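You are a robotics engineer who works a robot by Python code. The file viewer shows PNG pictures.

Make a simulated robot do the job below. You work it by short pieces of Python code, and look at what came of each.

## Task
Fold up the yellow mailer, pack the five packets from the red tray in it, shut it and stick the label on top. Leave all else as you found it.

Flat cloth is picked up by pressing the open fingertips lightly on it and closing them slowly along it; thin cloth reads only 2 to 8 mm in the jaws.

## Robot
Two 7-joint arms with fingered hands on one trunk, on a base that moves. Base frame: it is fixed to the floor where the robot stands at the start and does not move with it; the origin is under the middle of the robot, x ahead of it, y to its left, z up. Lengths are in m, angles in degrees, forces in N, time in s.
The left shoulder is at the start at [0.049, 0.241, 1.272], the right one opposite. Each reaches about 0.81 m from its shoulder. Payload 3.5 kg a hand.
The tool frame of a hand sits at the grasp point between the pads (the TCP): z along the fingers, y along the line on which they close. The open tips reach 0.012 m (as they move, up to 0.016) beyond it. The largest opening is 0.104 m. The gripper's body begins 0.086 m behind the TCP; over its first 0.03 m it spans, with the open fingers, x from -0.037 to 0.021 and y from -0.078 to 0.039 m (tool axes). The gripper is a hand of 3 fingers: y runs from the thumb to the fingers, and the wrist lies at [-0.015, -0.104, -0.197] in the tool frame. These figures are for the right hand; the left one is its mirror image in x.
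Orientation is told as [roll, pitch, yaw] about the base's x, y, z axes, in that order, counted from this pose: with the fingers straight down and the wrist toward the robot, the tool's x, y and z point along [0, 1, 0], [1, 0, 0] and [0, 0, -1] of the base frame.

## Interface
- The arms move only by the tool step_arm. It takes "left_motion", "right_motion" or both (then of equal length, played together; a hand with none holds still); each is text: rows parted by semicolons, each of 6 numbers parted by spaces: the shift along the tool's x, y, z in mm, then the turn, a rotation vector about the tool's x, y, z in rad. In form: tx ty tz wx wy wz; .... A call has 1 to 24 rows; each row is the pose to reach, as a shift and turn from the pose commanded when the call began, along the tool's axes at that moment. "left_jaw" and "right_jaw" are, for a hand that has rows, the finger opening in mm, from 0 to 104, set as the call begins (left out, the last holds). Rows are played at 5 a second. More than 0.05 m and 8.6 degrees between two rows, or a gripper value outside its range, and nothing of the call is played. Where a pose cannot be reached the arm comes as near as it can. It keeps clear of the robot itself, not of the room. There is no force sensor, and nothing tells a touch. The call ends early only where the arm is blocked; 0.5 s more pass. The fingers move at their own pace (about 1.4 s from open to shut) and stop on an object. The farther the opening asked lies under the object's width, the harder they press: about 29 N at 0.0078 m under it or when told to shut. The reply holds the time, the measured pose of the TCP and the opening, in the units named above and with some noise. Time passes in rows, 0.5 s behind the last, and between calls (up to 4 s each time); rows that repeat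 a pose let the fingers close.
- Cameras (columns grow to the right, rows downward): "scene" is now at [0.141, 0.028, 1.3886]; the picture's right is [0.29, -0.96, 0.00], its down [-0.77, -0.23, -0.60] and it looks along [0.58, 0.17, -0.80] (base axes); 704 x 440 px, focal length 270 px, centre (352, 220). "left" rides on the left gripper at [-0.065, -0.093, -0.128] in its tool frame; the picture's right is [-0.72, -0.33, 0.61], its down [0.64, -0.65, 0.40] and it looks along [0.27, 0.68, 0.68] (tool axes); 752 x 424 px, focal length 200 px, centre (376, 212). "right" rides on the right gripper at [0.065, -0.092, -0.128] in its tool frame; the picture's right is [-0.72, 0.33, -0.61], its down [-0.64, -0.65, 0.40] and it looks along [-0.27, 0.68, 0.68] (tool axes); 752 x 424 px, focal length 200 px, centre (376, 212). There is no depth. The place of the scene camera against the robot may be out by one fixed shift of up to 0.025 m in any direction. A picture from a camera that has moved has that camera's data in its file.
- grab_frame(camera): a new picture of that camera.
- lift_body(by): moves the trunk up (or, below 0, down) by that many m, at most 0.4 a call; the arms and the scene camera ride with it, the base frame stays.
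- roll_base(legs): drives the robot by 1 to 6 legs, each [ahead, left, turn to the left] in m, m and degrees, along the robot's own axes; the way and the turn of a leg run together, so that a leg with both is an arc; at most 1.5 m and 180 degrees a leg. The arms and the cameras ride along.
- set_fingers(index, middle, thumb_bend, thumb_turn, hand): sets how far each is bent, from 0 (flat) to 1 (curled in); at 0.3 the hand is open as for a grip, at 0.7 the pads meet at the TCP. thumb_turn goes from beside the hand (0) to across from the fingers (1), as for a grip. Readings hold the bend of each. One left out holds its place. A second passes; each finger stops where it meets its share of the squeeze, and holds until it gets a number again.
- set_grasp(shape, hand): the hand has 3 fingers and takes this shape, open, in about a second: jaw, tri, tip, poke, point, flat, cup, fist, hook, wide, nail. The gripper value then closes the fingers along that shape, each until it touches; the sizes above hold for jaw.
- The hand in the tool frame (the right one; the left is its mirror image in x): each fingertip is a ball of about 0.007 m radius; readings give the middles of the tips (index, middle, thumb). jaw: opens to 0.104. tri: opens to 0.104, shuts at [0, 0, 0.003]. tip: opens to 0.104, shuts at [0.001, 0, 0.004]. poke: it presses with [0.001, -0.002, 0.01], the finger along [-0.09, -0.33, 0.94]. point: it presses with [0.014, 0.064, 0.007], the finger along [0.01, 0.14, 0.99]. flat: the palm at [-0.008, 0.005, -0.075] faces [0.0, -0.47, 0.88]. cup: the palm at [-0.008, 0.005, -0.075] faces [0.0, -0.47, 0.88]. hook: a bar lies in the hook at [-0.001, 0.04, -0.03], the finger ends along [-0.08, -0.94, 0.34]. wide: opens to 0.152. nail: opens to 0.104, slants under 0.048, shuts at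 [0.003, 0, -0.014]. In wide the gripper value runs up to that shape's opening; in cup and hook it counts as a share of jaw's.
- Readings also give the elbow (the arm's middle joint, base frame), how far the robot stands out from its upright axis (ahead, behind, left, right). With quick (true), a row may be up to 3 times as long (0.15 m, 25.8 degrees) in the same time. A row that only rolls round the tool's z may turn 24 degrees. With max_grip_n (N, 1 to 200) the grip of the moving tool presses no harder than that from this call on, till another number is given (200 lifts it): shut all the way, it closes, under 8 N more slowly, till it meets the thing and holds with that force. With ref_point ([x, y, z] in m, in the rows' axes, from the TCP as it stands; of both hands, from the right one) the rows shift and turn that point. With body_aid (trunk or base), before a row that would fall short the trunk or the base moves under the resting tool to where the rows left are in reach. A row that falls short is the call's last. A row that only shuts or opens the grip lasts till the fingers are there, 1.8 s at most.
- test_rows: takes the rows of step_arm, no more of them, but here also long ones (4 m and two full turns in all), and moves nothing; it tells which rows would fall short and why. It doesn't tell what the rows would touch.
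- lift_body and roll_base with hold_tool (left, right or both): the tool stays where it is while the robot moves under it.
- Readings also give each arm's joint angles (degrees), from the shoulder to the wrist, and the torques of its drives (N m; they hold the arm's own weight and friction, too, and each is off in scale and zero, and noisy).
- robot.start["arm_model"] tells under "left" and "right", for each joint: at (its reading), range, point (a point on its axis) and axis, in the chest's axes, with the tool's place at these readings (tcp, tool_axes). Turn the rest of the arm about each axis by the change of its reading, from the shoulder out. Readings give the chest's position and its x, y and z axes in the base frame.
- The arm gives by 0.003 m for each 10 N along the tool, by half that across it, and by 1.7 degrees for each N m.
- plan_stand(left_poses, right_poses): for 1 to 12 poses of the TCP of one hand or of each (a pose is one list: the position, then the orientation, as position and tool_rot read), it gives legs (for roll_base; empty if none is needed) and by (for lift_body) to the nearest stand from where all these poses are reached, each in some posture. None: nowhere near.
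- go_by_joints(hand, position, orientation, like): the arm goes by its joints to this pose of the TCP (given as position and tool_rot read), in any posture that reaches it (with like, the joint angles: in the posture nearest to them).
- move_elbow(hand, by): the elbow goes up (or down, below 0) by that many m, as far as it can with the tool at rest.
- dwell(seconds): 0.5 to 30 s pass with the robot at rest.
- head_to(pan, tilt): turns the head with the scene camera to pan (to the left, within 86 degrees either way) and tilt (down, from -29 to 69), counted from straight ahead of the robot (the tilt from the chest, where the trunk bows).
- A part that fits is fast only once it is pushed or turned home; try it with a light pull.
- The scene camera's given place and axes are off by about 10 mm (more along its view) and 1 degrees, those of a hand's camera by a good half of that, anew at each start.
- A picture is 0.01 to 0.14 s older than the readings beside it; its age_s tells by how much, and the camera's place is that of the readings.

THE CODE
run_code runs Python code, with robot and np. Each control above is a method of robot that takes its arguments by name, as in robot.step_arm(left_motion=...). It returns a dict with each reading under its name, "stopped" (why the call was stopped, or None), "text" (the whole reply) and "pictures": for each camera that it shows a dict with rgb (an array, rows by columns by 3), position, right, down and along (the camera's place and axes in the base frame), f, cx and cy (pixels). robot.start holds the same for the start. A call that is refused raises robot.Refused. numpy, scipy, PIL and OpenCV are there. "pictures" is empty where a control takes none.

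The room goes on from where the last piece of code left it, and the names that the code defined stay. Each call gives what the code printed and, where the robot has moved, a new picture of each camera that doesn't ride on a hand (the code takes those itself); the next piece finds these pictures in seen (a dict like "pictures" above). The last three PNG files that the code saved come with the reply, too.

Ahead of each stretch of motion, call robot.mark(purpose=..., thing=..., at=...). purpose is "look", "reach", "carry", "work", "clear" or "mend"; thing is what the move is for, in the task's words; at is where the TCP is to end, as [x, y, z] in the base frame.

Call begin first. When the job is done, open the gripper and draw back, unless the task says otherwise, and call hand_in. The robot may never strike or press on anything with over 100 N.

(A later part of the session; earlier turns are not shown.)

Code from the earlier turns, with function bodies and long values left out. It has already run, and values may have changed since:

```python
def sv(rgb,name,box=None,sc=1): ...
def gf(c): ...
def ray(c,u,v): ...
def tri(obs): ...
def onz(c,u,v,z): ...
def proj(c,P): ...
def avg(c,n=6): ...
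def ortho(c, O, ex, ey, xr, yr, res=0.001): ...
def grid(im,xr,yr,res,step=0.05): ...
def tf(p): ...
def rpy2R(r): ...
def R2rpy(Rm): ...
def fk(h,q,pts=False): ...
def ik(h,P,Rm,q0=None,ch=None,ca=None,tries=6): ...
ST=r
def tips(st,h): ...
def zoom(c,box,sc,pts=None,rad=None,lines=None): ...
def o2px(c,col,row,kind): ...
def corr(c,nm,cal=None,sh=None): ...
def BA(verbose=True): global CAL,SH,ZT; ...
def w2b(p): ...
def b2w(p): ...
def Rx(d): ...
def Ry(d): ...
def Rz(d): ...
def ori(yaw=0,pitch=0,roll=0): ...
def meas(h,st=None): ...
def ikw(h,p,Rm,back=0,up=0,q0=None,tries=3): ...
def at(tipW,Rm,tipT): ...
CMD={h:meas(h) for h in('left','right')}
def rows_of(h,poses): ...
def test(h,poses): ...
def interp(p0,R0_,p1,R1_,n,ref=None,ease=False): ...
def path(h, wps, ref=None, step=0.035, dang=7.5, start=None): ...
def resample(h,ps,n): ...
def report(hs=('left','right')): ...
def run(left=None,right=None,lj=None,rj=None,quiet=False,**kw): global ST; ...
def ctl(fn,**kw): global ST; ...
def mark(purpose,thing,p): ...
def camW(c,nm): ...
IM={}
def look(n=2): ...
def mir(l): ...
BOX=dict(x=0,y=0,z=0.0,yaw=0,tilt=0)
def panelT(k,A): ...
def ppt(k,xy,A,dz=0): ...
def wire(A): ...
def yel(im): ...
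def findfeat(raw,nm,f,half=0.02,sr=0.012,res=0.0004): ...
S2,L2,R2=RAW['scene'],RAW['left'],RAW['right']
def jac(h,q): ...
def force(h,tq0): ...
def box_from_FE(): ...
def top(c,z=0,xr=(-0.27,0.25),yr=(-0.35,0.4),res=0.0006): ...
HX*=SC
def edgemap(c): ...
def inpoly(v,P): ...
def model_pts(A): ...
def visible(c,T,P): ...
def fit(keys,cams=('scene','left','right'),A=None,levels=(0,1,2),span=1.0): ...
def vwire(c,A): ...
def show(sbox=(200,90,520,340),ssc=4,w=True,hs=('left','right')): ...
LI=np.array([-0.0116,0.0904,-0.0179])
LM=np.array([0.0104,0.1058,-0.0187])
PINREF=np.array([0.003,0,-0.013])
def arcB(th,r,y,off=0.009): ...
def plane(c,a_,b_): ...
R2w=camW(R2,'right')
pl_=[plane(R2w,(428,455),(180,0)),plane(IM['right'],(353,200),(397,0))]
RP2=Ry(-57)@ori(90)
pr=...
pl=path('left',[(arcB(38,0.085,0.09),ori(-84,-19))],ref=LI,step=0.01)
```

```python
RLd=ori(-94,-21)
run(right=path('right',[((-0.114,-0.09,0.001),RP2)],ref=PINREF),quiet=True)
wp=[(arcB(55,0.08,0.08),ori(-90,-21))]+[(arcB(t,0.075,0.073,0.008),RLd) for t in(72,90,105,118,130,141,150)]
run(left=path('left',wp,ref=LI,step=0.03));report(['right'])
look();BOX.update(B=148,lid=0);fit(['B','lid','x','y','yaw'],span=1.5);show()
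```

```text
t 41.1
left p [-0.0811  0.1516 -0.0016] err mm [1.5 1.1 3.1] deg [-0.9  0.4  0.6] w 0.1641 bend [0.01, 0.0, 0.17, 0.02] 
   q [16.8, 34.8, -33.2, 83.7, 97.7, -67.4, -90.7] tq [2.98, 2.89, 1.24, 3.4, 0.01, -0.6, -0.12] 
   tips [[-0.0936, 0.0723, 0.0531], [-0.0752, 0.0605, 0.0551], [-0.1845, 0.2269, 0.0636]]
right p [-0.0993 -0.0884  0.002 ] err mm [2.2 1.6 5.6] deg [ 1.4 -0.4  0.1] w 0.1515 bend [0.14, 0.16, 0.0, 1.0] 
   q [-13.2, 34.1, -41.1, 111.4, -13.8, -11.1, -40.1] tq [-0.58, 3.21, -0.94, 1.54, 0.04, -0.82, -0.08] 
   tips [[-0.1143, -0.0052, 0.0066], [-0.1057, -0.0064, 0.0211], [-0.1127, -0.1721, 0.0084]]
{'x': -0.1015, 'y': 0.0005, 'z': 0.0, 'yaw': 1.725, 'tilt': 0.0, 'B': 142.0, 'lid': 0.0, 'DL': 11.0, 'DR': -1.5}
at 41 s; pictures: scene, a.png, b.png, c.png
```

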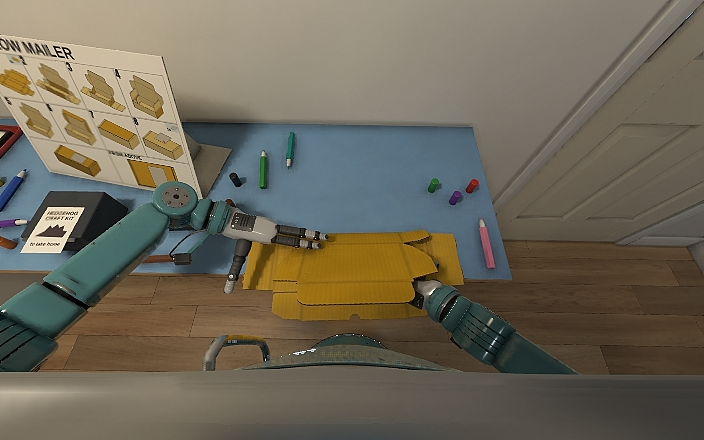

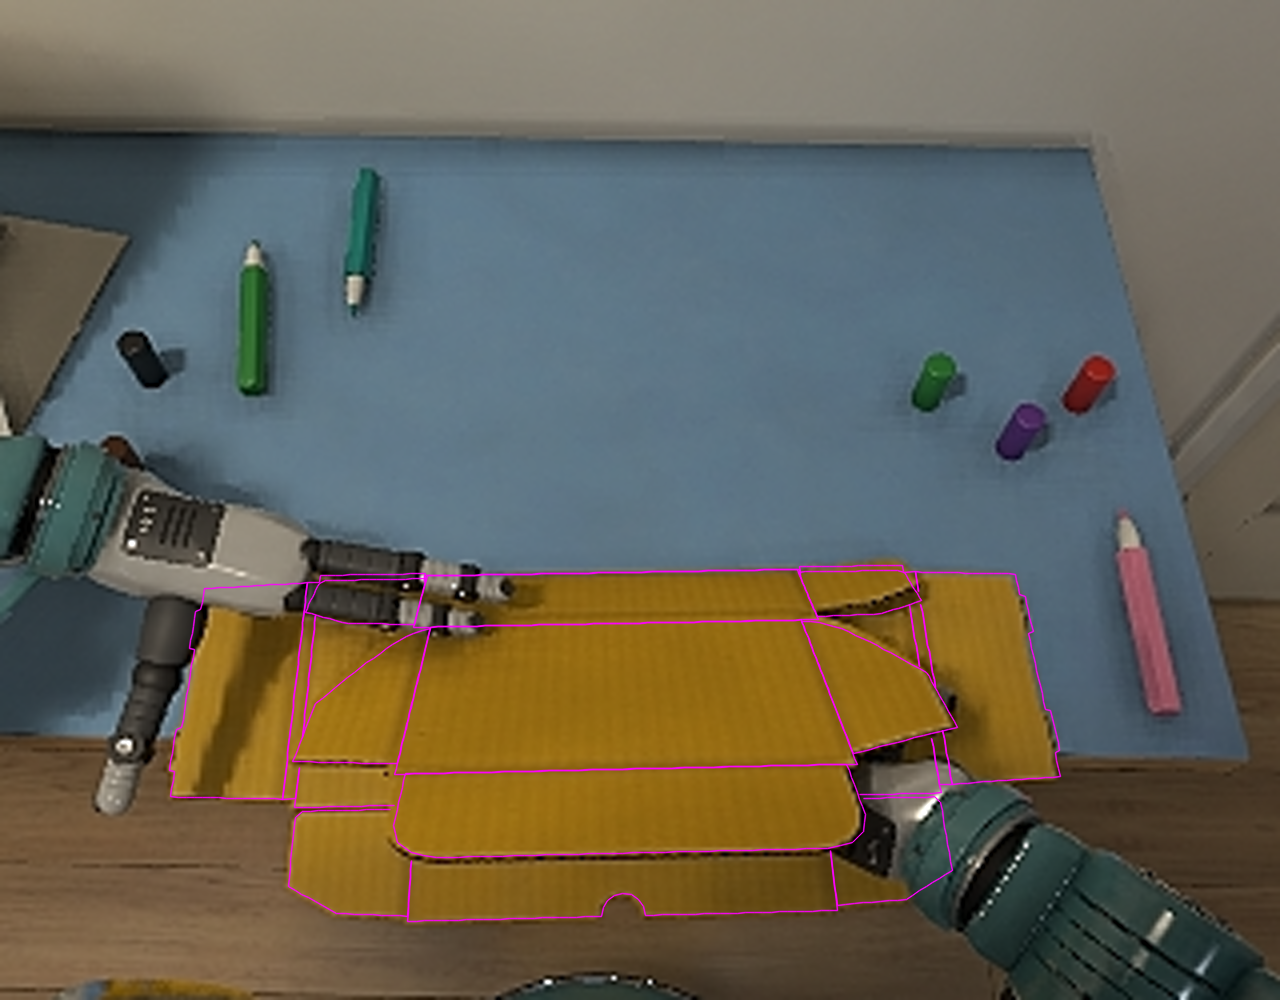

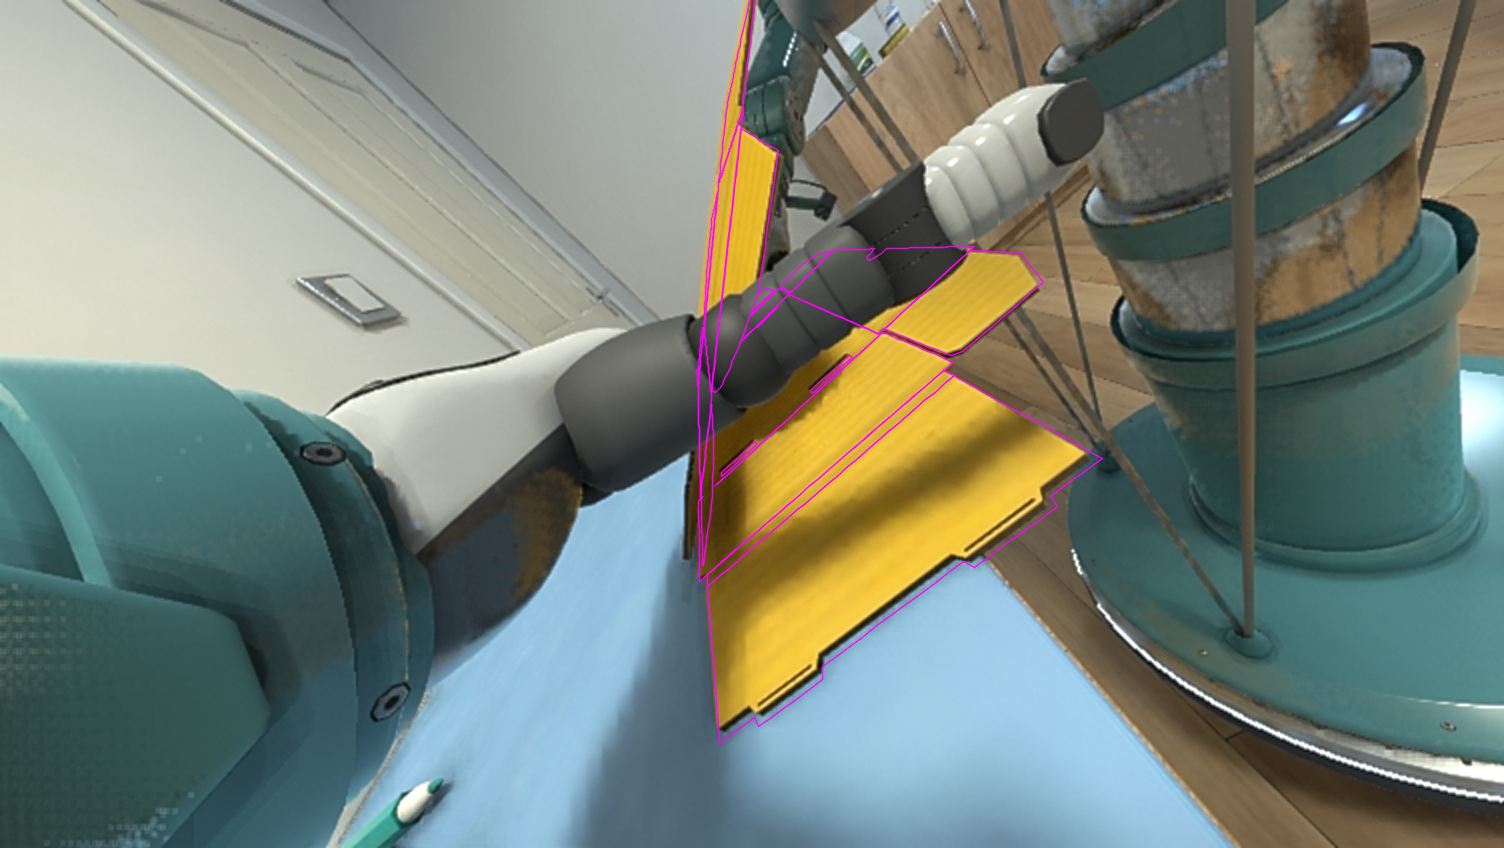

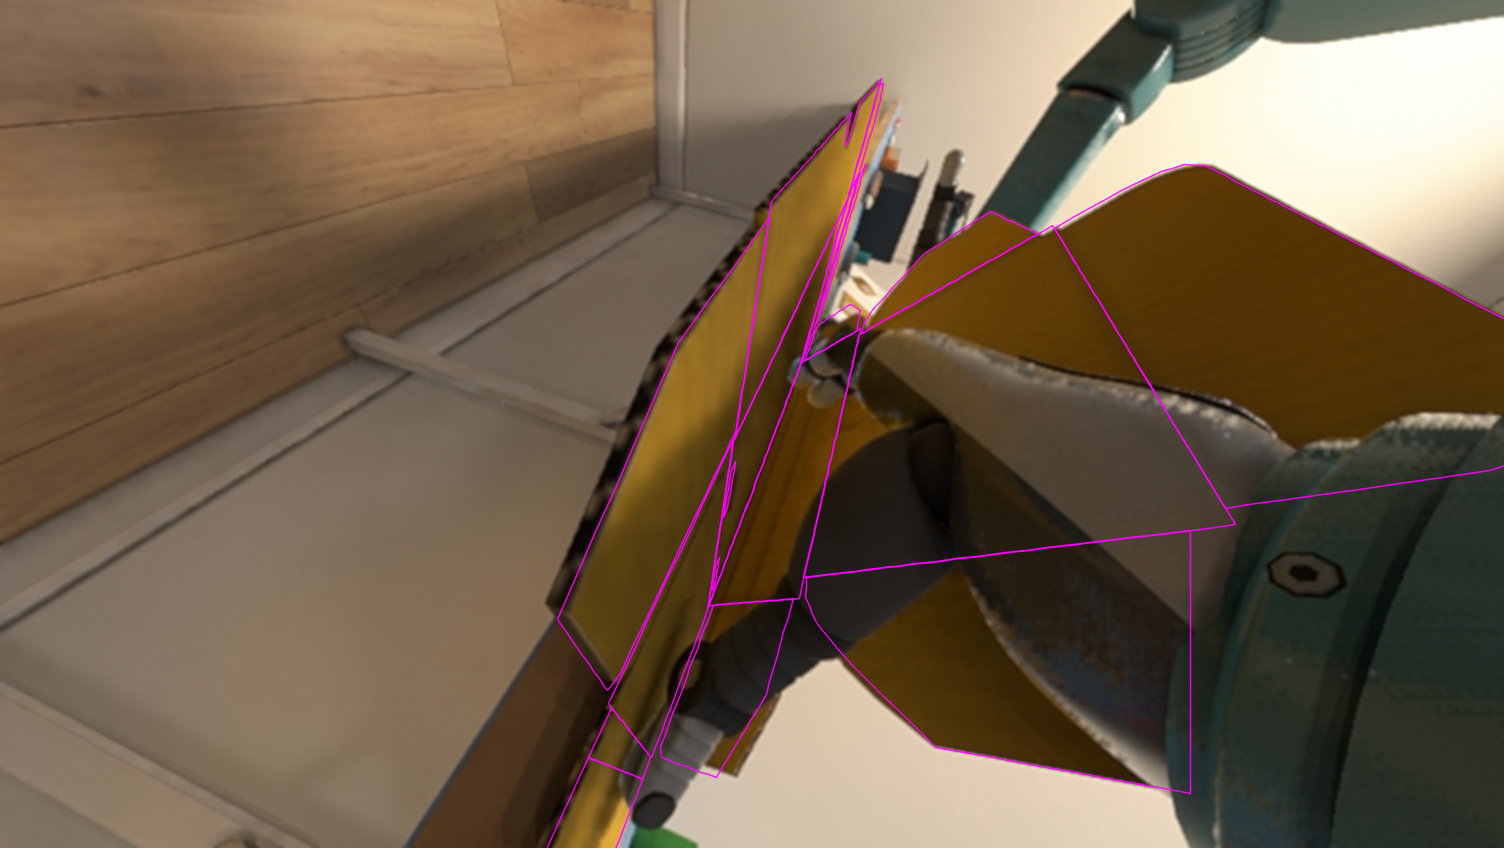

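```python
wp=[(arcB(t,0.075,0.075,0.008),RLd) for t in(132,112,92)]+[(arcB(72,0.075,0.085),ori(-90,-20)),(arcB(48,0.07,0.11),ori(-82,-16))]
run(left=path('left',wp,ref=LI,step=0.03));report(['right'])
look();BOX.update(B=62,lid=0);fit(['B','lid','x','y','yaw','EBL','EBR','DL'],span=2);show()
```

```text
t 42.7
left p [0.0135 0.1984 0.0037] err mm [ 1.   1.6 -0.2] deg [ 0.   0.4 -0.3] w 0.1616 bend [0.03, 0.0, 0.16, 0.02] 
   q [28.2, 32.3, -31.6, 69.8, 93.9, -67.0, -86.0] tq [6.71, 4.17, 4.14, 4.41, 0.74, 0.06, 0.14] 
   tips [[0.0136, 0.1147, 0.048], [0.0376, 0.1047, 0.0506], [-0.1015, 0.2452, 0.0758]]
right p [-0.0991 -0.0882  0.0021] err mm [2.4 1.8 5.7] deg [ 1.5 -0.3 -0.1] w 0.1517 bend [0.14, 0.16, 0.0, 1.0] 
   q [-13.2, 34.0, -41.1, 111.4, -13.9, -11.1, -40.0] tq [-1.25, 3.39, -0.64, 1.63, -0.05, -0.92, -0.13] 
   tips [[-0.1152, -0.0058, 0.0073], [-0.1052, -0.0061, 0.0213], [-0.112, -0.1726, 0.0087]]
{'x': -0.1005, 'y': 0.002, 'z': 0.0, 'yaw': 1.55, 'tilt': 0.0, 'B': 63.5, 'lid': 0.0, 'DL': 14.0, 'DR': -1.5, 'EBL': 0.0, 'EBR': -3.0}
at 43 s; pictures: scene, a.png, b.png, c.png
```

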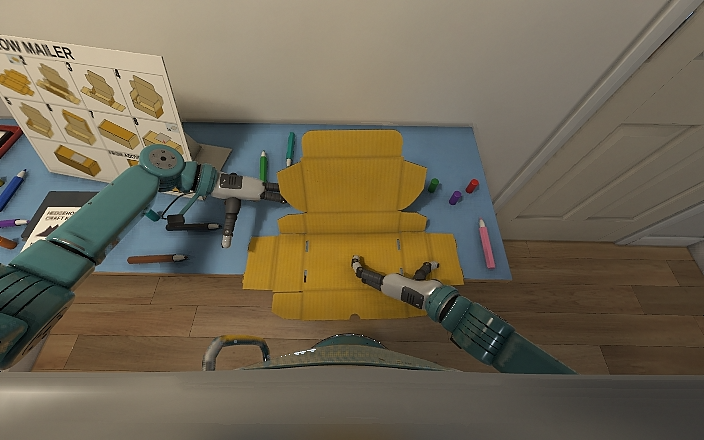

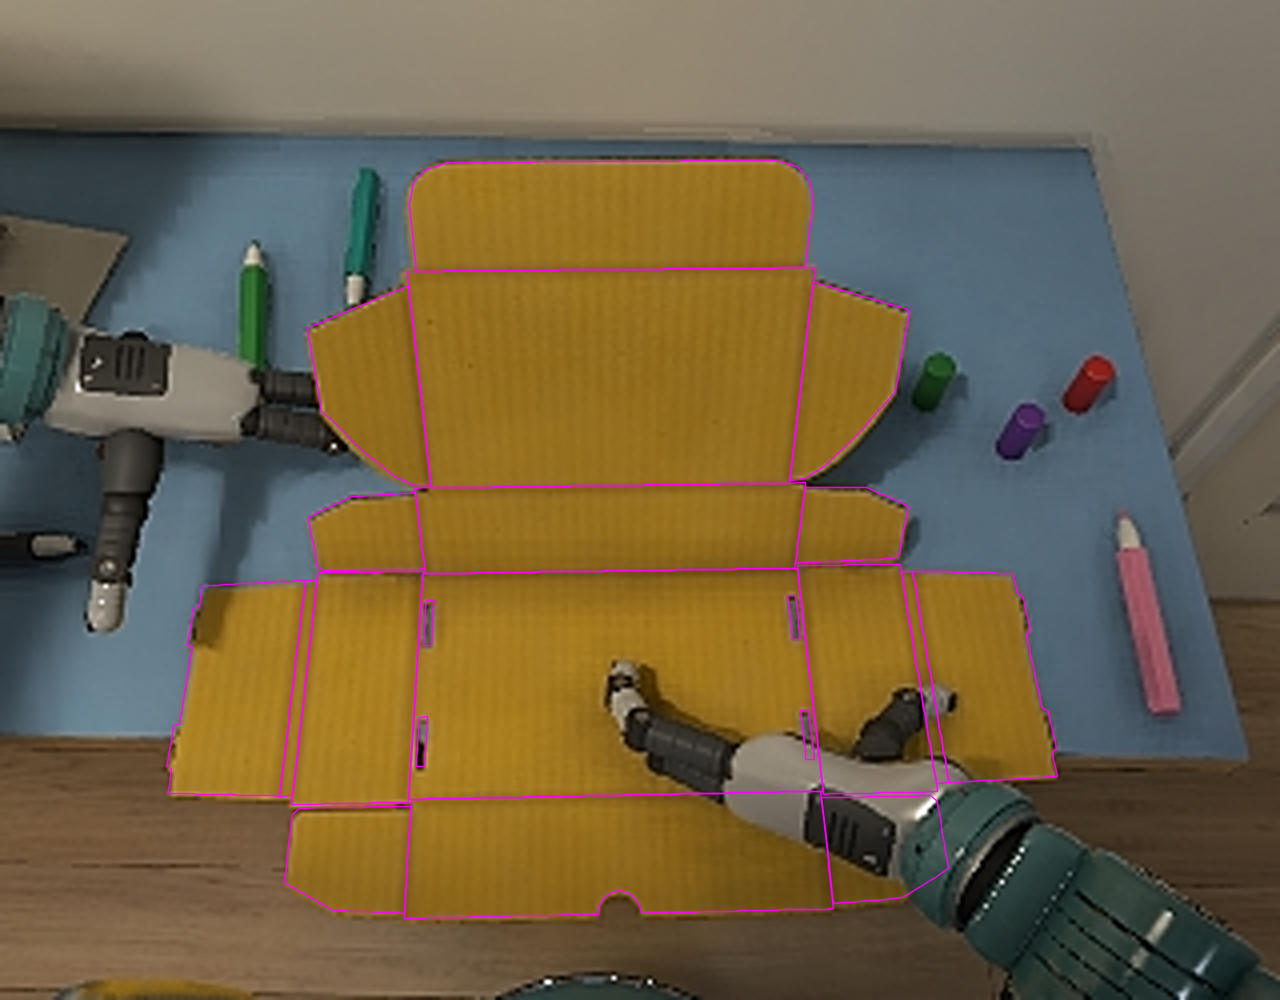

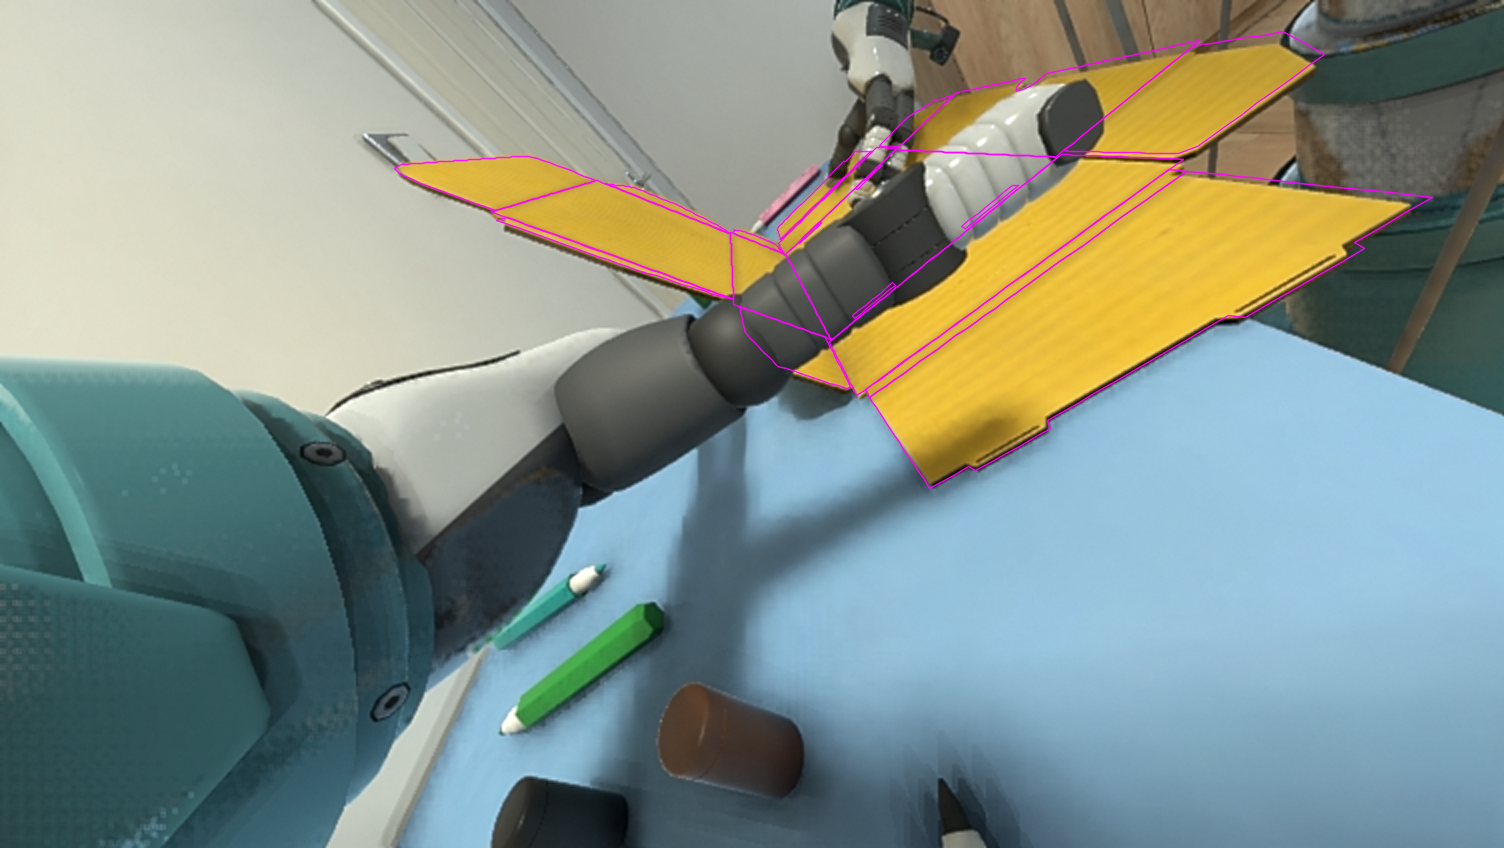

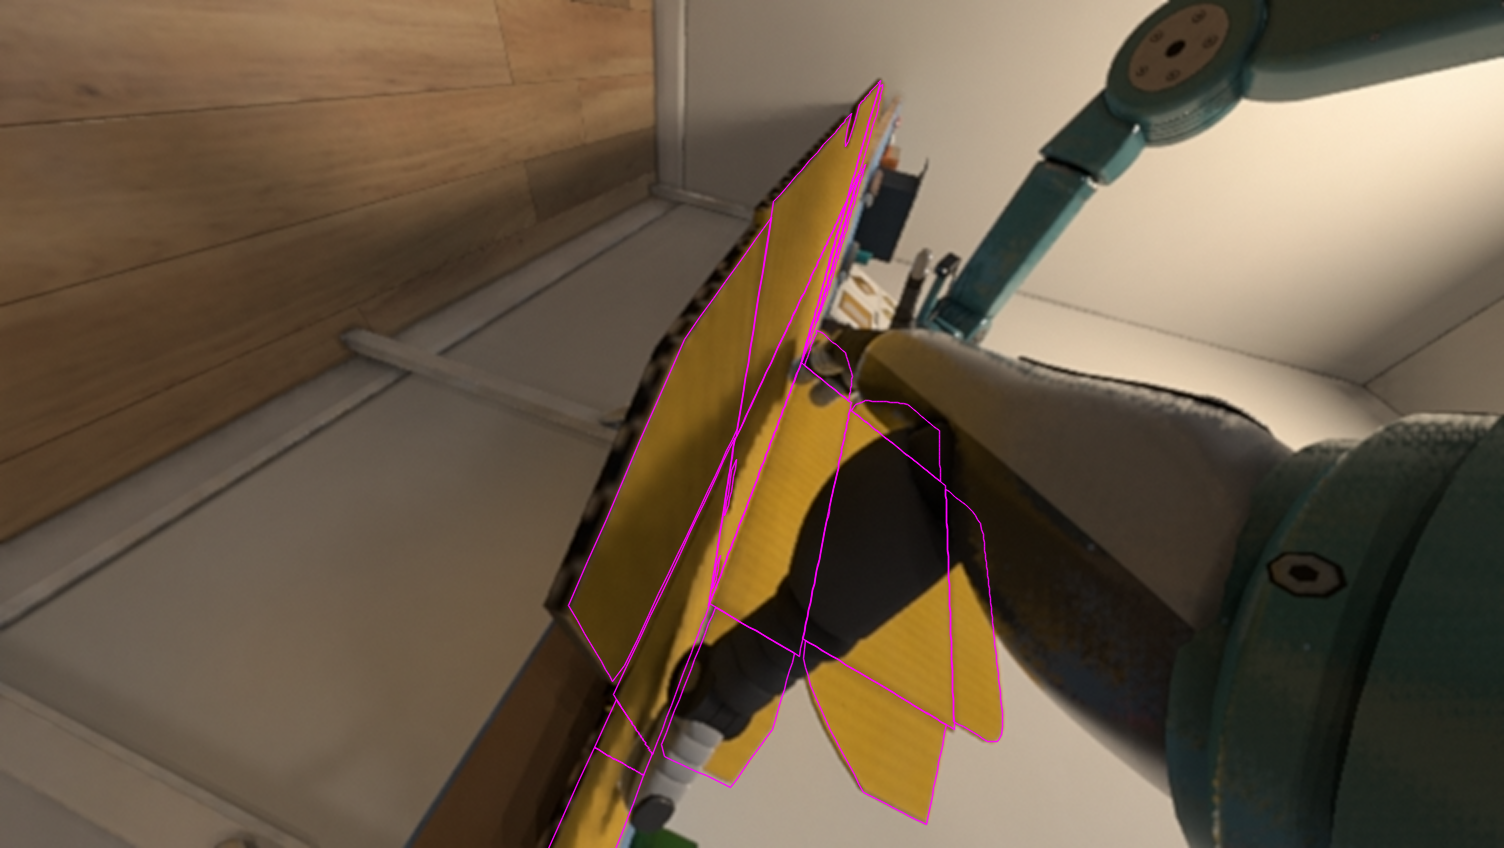

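```python
def touch(k,A,xy,Rm,tipsT,off=0.0082,soft=0.006):
    # hand position at which the leading tip lies on the outer face of panel k at xy
    Rp,tp=panelT(k,A);n=Rp[:,2];T=np.array([Rm@t for t in tipsT]);adv=T@n
    w=np.exp((adv-adv.max())/soft);w/=w.sum();c=w@T;c=c+n*(adv.max()-c@n)
    return tp+Rp@np.r_[xy,-off]-c
BOX.update(DL=11,EBR=0,x=-0.1005,y=0.0015,yaw=1.6)
RE=ori(-73,-15)
def ear_wp(k,sg,wall,e,r,u,Rm,tipsT,B0_,sy=1):
    A={**BOX,k:e,wall:B0_+9*np.cos(np.radians(e))*(0.5+e/340)}
    return (touch(k,A,(sg*(HX+u),sy*(0.1043+r)),Rm,tipsT),Rm)
wp=[ear_wp('EBL',1,'B',e,r,u,RE,[LI,LM],63.5) for e,r,u in((-35,0.046,0.034),(-10,0.046,0.026),(20,0.046,0.024),(45,0.045,0.024),(70,0.044,0.026),(95,0.043,0.028),(120,0.043,0.028),(145,0.043,0.028),(165,0.043,0.028))]
for p,Rm in wp: print((p+Rm@LI).round(3),(p+Rm@LM).round(3))
```

```text
[0.003 0.142 0.018] [0.028 0.134 0.022]
[-0.016  0.152  0.018] [0.009 0.145 0.022]
[-0.04   0.154  0.025] [-0.015  0.147  0.029]
[-0.059  0.147  0.031] [-0.034  0.14   0.036]
[-0.078  0.134  0.037] [-0.053  0.126  0.042]
[-0.087  0.119  0.041] [-0.062  0.112  0.046]
[-0.085  0.101  0.041] [-0.06   0.093  0.046]
[-0.075  0.085  0.036] [-0.049  0.077  0.041]
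[-0.063  0.076  0.03 ] [-0.038  0.068  0.034]
at 43 s; pictures: none, as the robot has not moved
```

```python
mark('work','yellow mailer rear left ear',wp[-1][0])
run(left=path('left',wp,step=0.025))
look();BOX.update(B=55,EBL=160);fit(['B','EBL','lid'],span=2);show()
```

```text
t 45.3
left p [-0.0755  0.1591 -0.0075] err mm [0.6 0.9 3.5] deg [-0.   0.1 -0.1] w 0.1617 bend [0.03, 0.0, 0.16, 0.02] 
   q [7.6, 39.2, -31.9, 97.9, 82.2, -47.8, -66.2] tq [3.96, 4.32, 4.55, 5.03, 0.59, 0.28, 0.12] 
   tips [[-0.0615, 0.0757, 0.0359], [-0.0368, 0.0697, 0.038], [-0.1965, 0.1858, 0.065]]
{'x': -0.1005, 'y': 0.0015, 'z': 0.0, 'yaw': 1.6, 'tilt': 0.0, 'B': 55.75, 'lid': -3.75, 'DL': 11.0, 'DR': -1.5, 'EBL': 179.5, 'EBR': 0.0}
at 45 s; pictures: scene, a.png, b.png, c.png
```

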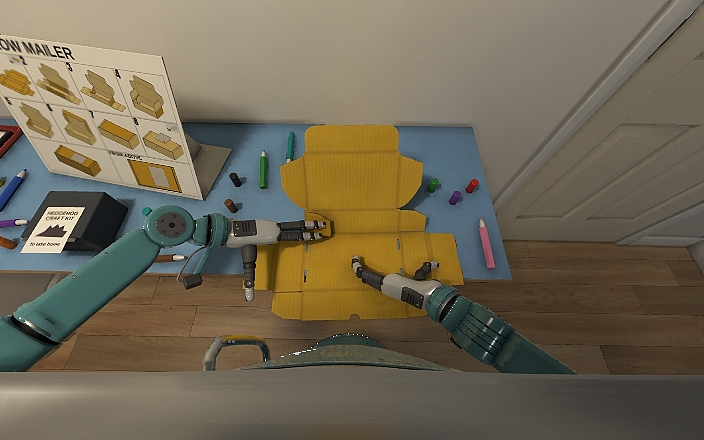

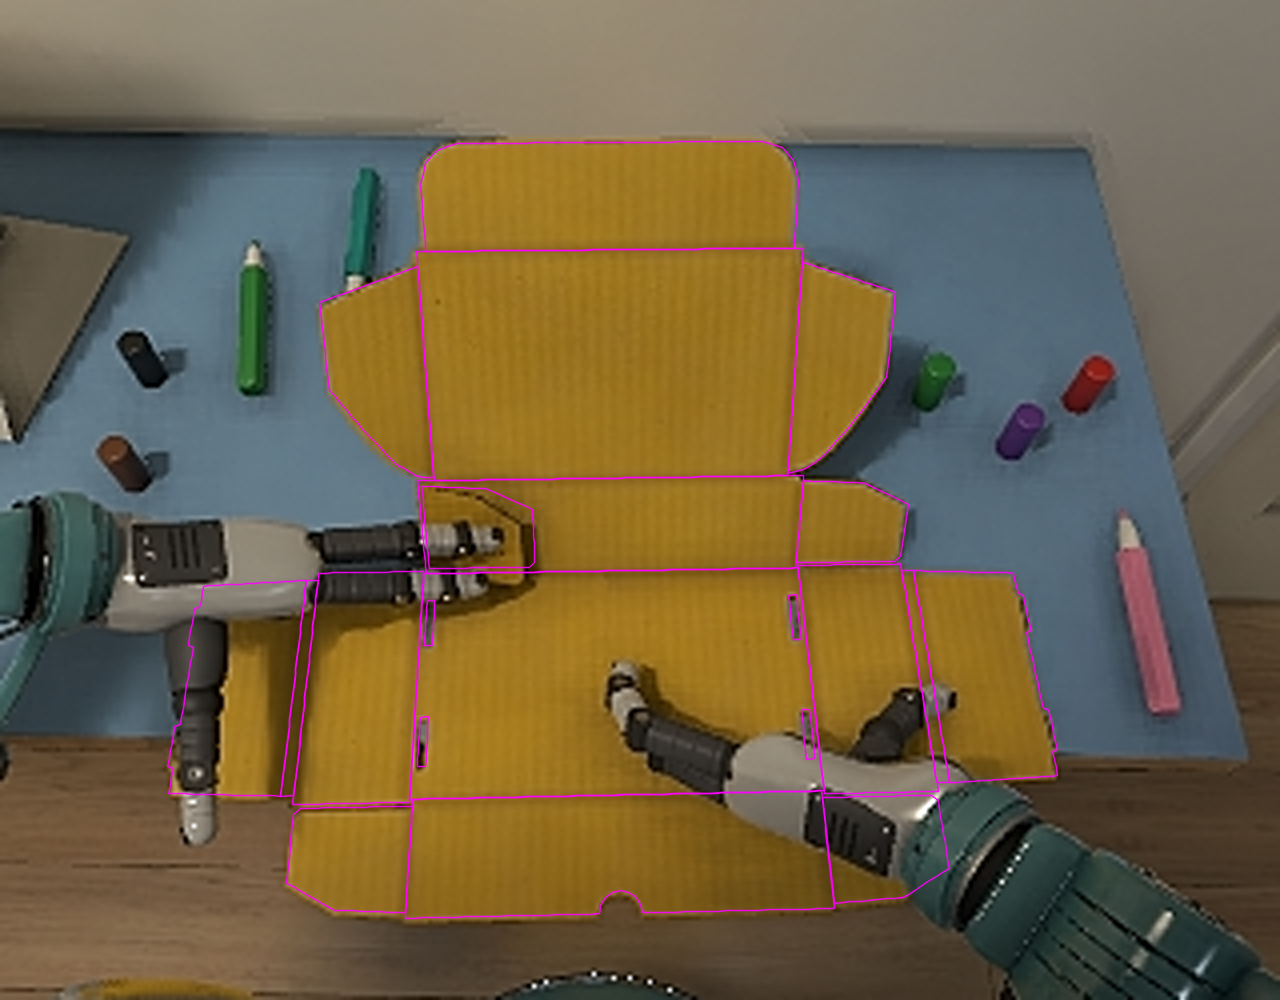

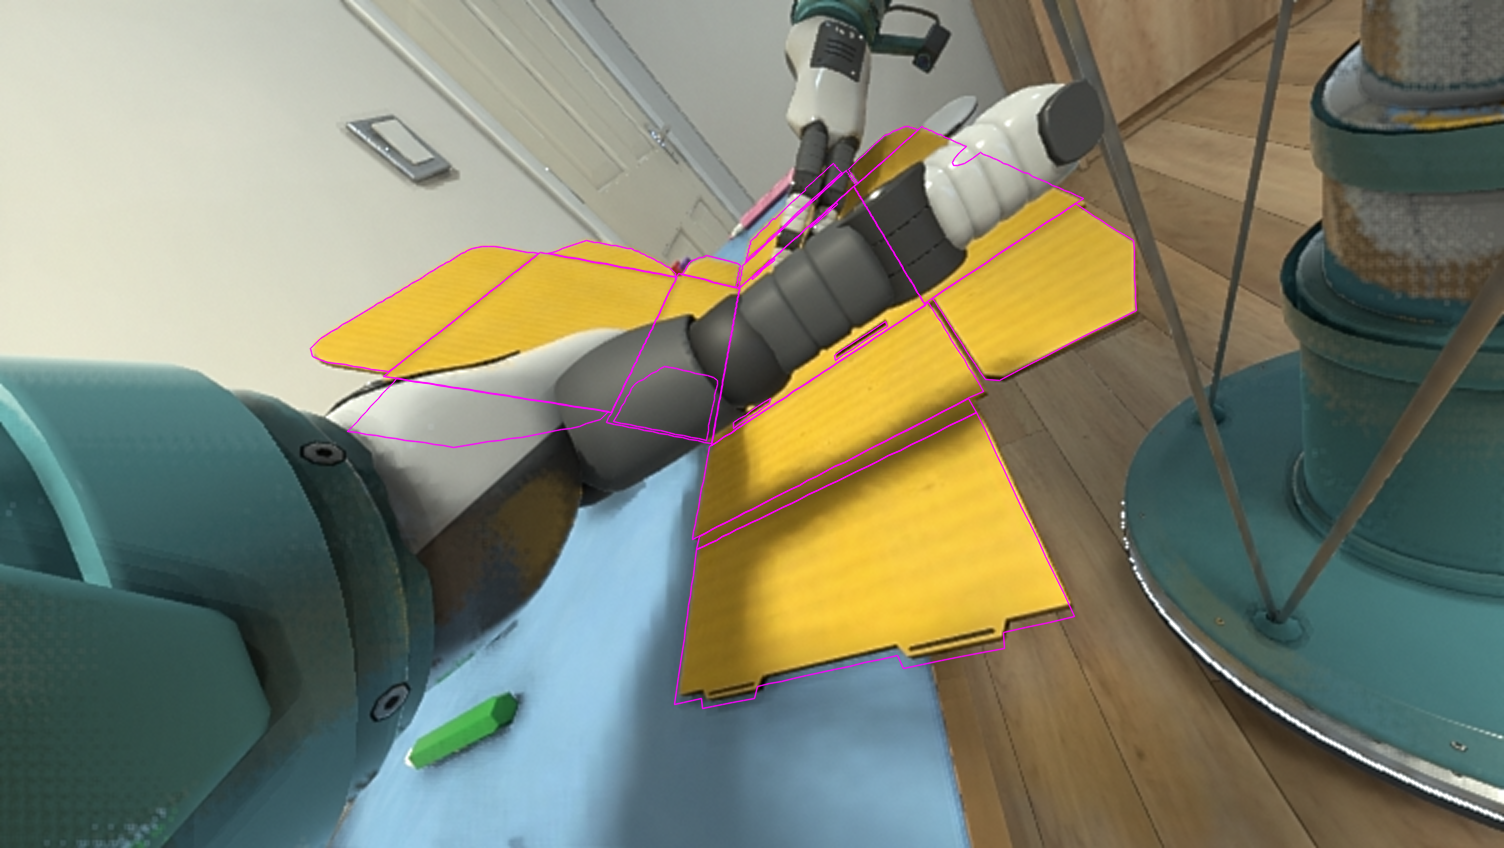

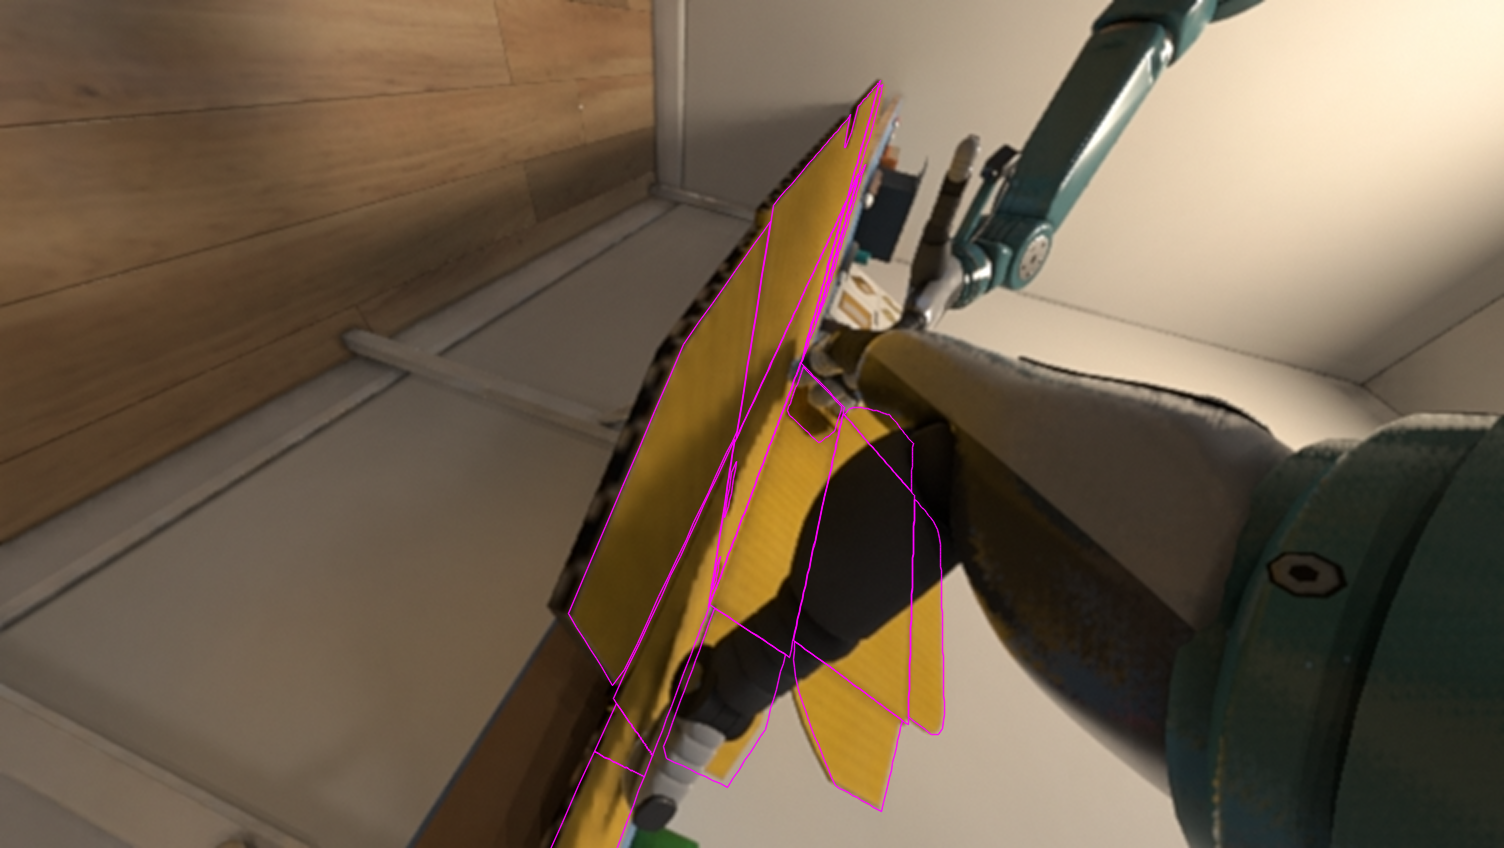

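```python
p0=CMD['left'][0]
run(left=[(p0+[0.004,0,-0.003],RE),(p0+[0.007,0.001,-0.005],RE),(p0+[0.007,0.001,-0.005],RE)])
look();sv(zoom(IM['scene'],(270,190,370,260),12),'c.png')
wp2=[ear_wp('EBL',1,'B',e,r,0.028,RE,[LI,LM],63.5) for e,r in((150,0.043),(120,0.043),(90,0.045),(55,0.05))]
wp2+=[(at((-0.12,0.165,0.06),RE,LI),RE)]
mark('clear','yellow mailer rear left ear',wp2[-1][0])
run(left=path('left',wp2,step=0.03))
look();BOX.update(B=62,EBL=85,lid=0);fit(['B','EBL','lid'],span=2);show(hs=('left',))
```

```text
t 46.0
left p [-0.0688  0.161  -0.0133] err mm [0.3 1.8 2.7] deg [-0.   0.1 -0.2] w 0.1617 bend [0.03, 0.0, 0.16, 0.02] 
   q [8.8, 38.1, -32.0, 95.1, 83.2, -48.3, -68.4] tq [4.81, 3.86, 4.43, 4.23, 0.52, 0.24, 0.14] 
   tips [[-0.055, 0.0776, 0.0301], [-0.0309, 0.0698, 0.0332], [-0.1898, 0.1879, 0.0592]]
t 47.6
left p [-0.1333  0.2502  0.0197] err mm [-0.2  2.8  0.4] deg [ 0.2 -0.2  0.1] w 0.1617 bend [0.03, 0.0, 0.16, 0.02] 
   q [-10.7, 55.0, -18.0, 106.9, 99.0, -46.1, -78.2] tq [2.14, 6.81, 5.16, 4.25, 0.78, 0.05, 0.06] 
   tips [[-0.1192, 0.1668, 0.0629], [-0.0945, 0.1602, 0.0652], [-0.2547, 0.2763, 0.0918]]
{'x': -0.1005, 'y': 0.0015, 'z': 0.0, 'yaw': 1.6, 'tilt': 0.0, 'B': 48.5, 'lid': 0.0, 'DL': 11.0, 'DR': -1.5, 'EBL': 97.75, 'EBR': 0.0}
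at 48 s; pictures: scene, c.png, a.png, b.png
```

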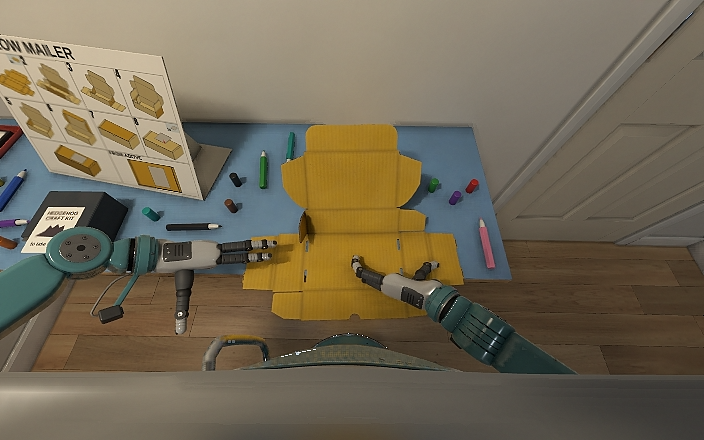

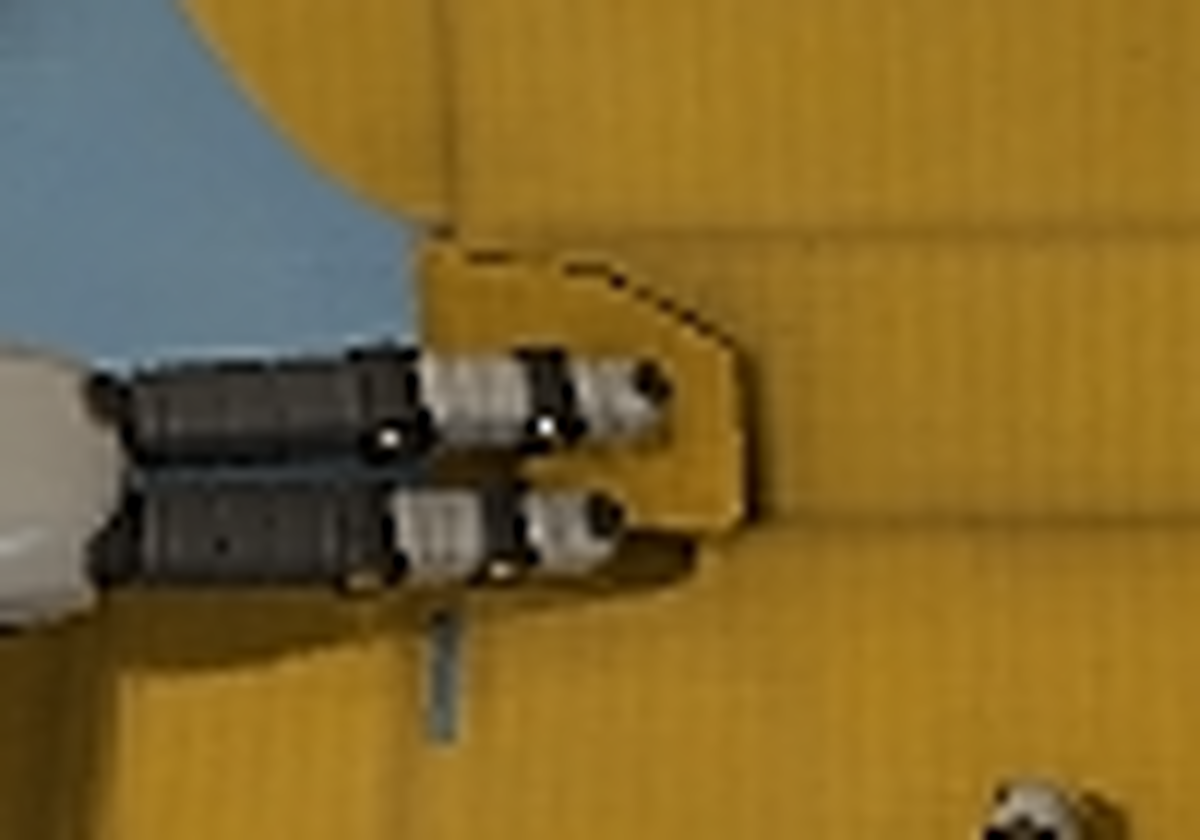

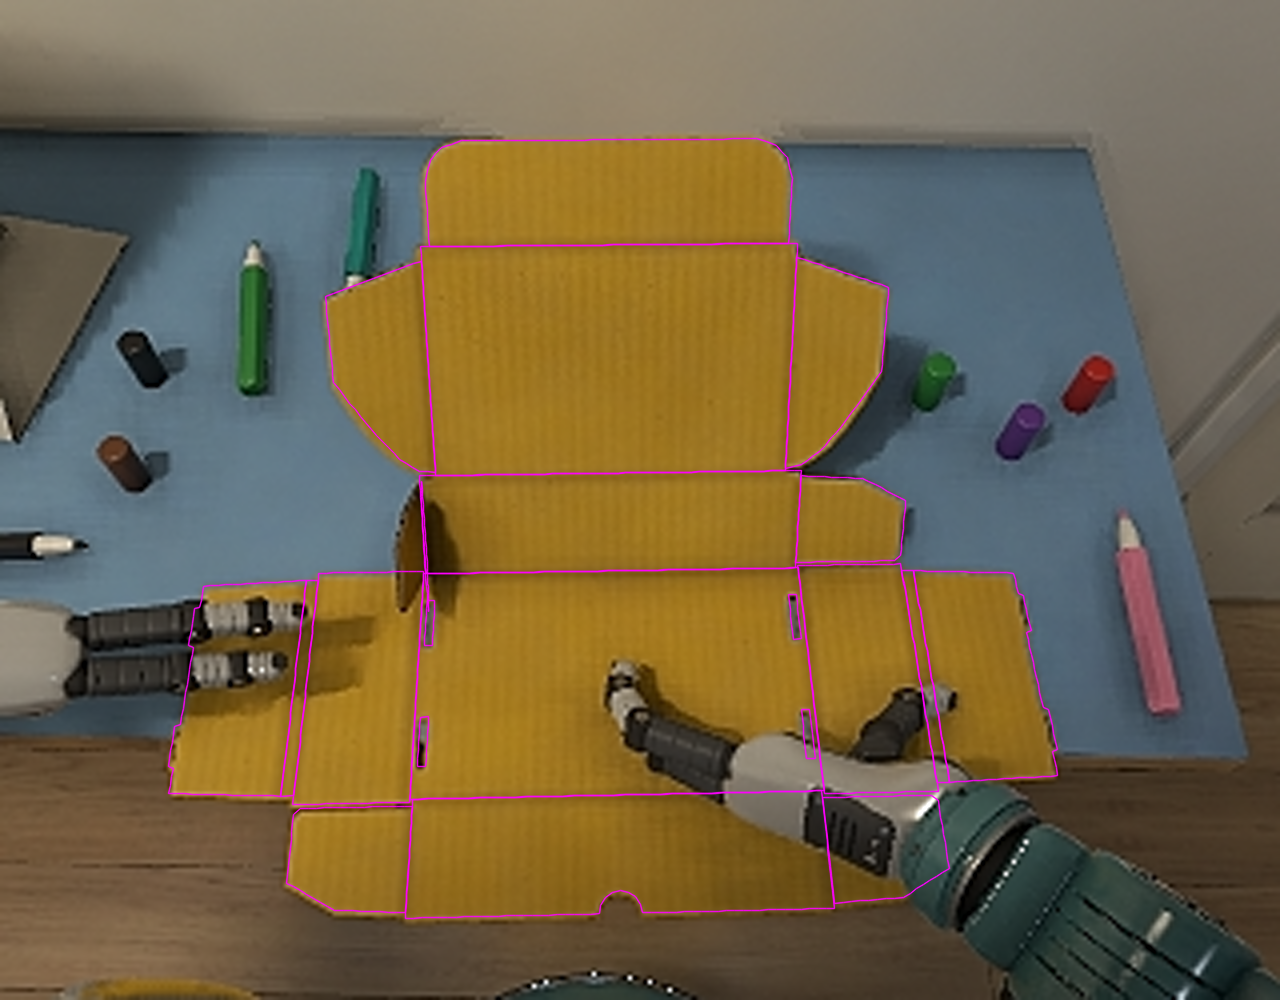

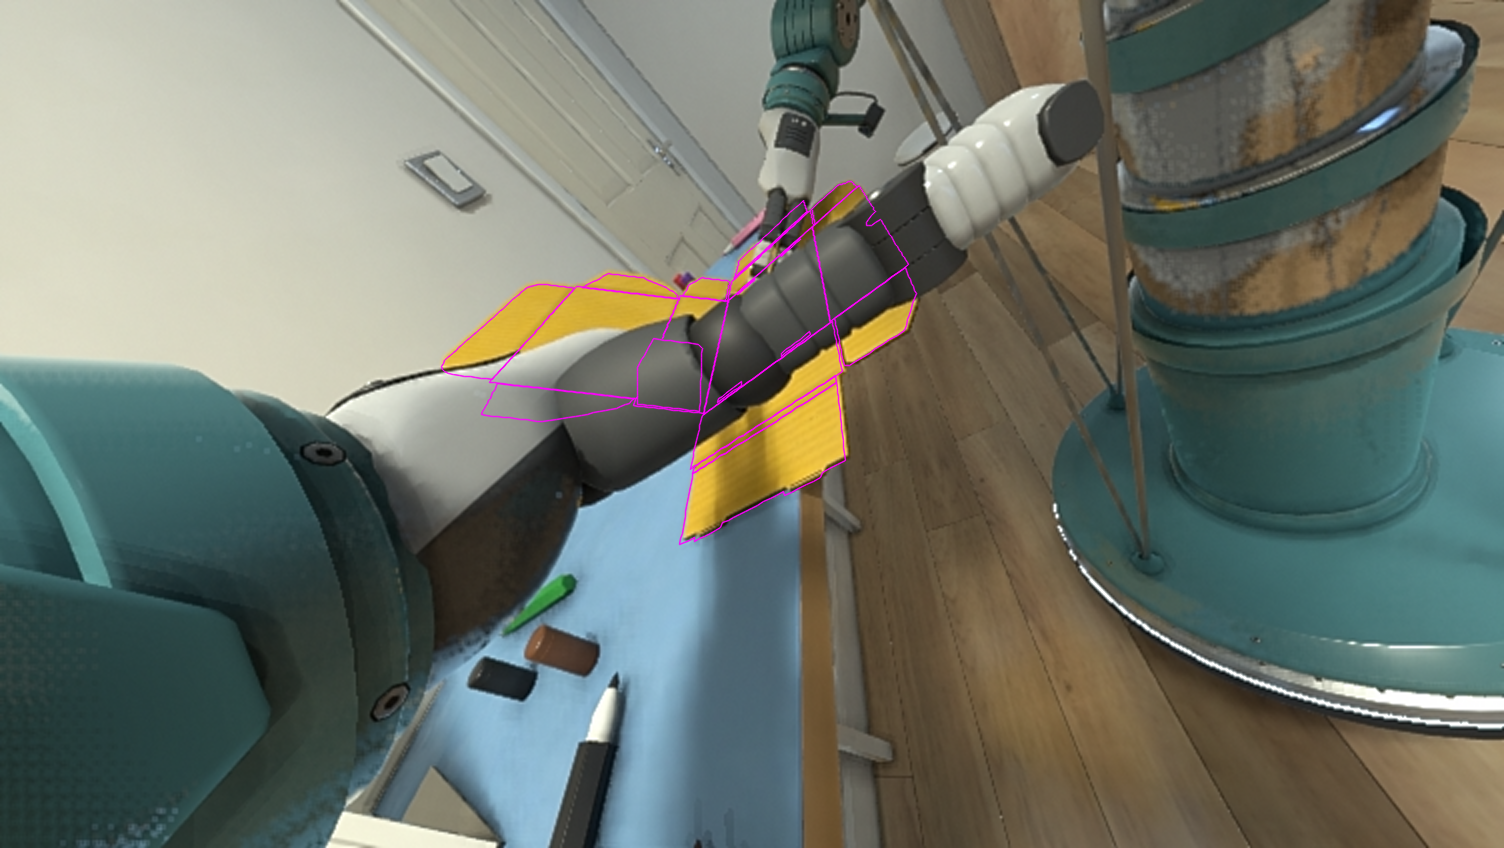

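```python
BOX.update(EBL=84);fit(['EBL'],('scene',),levels=(1,2))
mark('reach','yellow mailer front wall',(-0.21,0.15,0.0))
RP3=Ry(4)@ori(90)
run(right=path('right',[((-0.112,-0.088,0.02),Ry(-50)@ori(90)),((-0.09,-0.075,0.04),Ry(-15)@ori(90))],ref=PINREF),quiet=True)
ctl('set_grasp',shape='flat',hand='left')
def sync(hs=('left','right')):
    for h in hs: CMD[h]=meas(h)
ctl('roll_base',legs=[[-0.09,0,0]]);sync();print(ST['robot x, y, heading'],ST['chest position']);report()
look();fit(['x','y','yaw','B'],span=1.5);show()
```

```text
{'x': -0.1005, 'y': 0.0015, 'z': 0.0, 'yaw': 1.6, 'tilt': 0.0, 'B': 48.5, 'lid': 0.0, 'DL': 11.0, 'DR': -1.5, 'EBL': 86.25, 'EBR': 0.0}
[0.1307, -0.0735, 18.0] [0.1603, -0.0639, 1.2746]
left p [-0.2254  0.2493  0.0197] err mm [0. 0. 0.] deg [0. 0. 0.] w 0.0 bend [0.02, 0.0, 0.7, 0.01] 
   q [-10.5, 55.0, -18.1, 106.9, 99.1, -46.3, -78.1] tq [2.52, 6.48, 4.89, 3.79, 0.68, 0.12, 0.07] 
   tips [[-0.2117, 0.1651, 0.0634], [-0.1869, 0.1592, 0.0654], [-0.2528, 0.1974, 0.0802]]
right p [-0.1744 -0.0753  0.028 ] err mm [0. 0. 0.] deg [0. 0. 0.] w 0.1521 bend [0.14, 0.16, 0.0, 1.0] 
   q [25.8, 40.7, -58.4, 114.3, 48.3, -51.0, -39.0] tq [7.42, 2.05, 3.16, 5.0, 0.13, 0.68, 0.11] 
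   tips [[-0.1837, 0.008, 0.0409], [-0.1676, 0.0072, 0.0449], [-0.1785, -0.16, 0.0433]]
{'x': -0.103, 'y': 0.0, 'z': 0.0, 'yaw': 1.95, 'tilt': 0.0, 'B': 48.5, 'lid': 0.0, 'DL': 11.0, 'DR': -1.5, 'EBL': 86.25, 'EBR': 0.0}
at 52 s; pictures: scene, a.png, b.png, c.png
```

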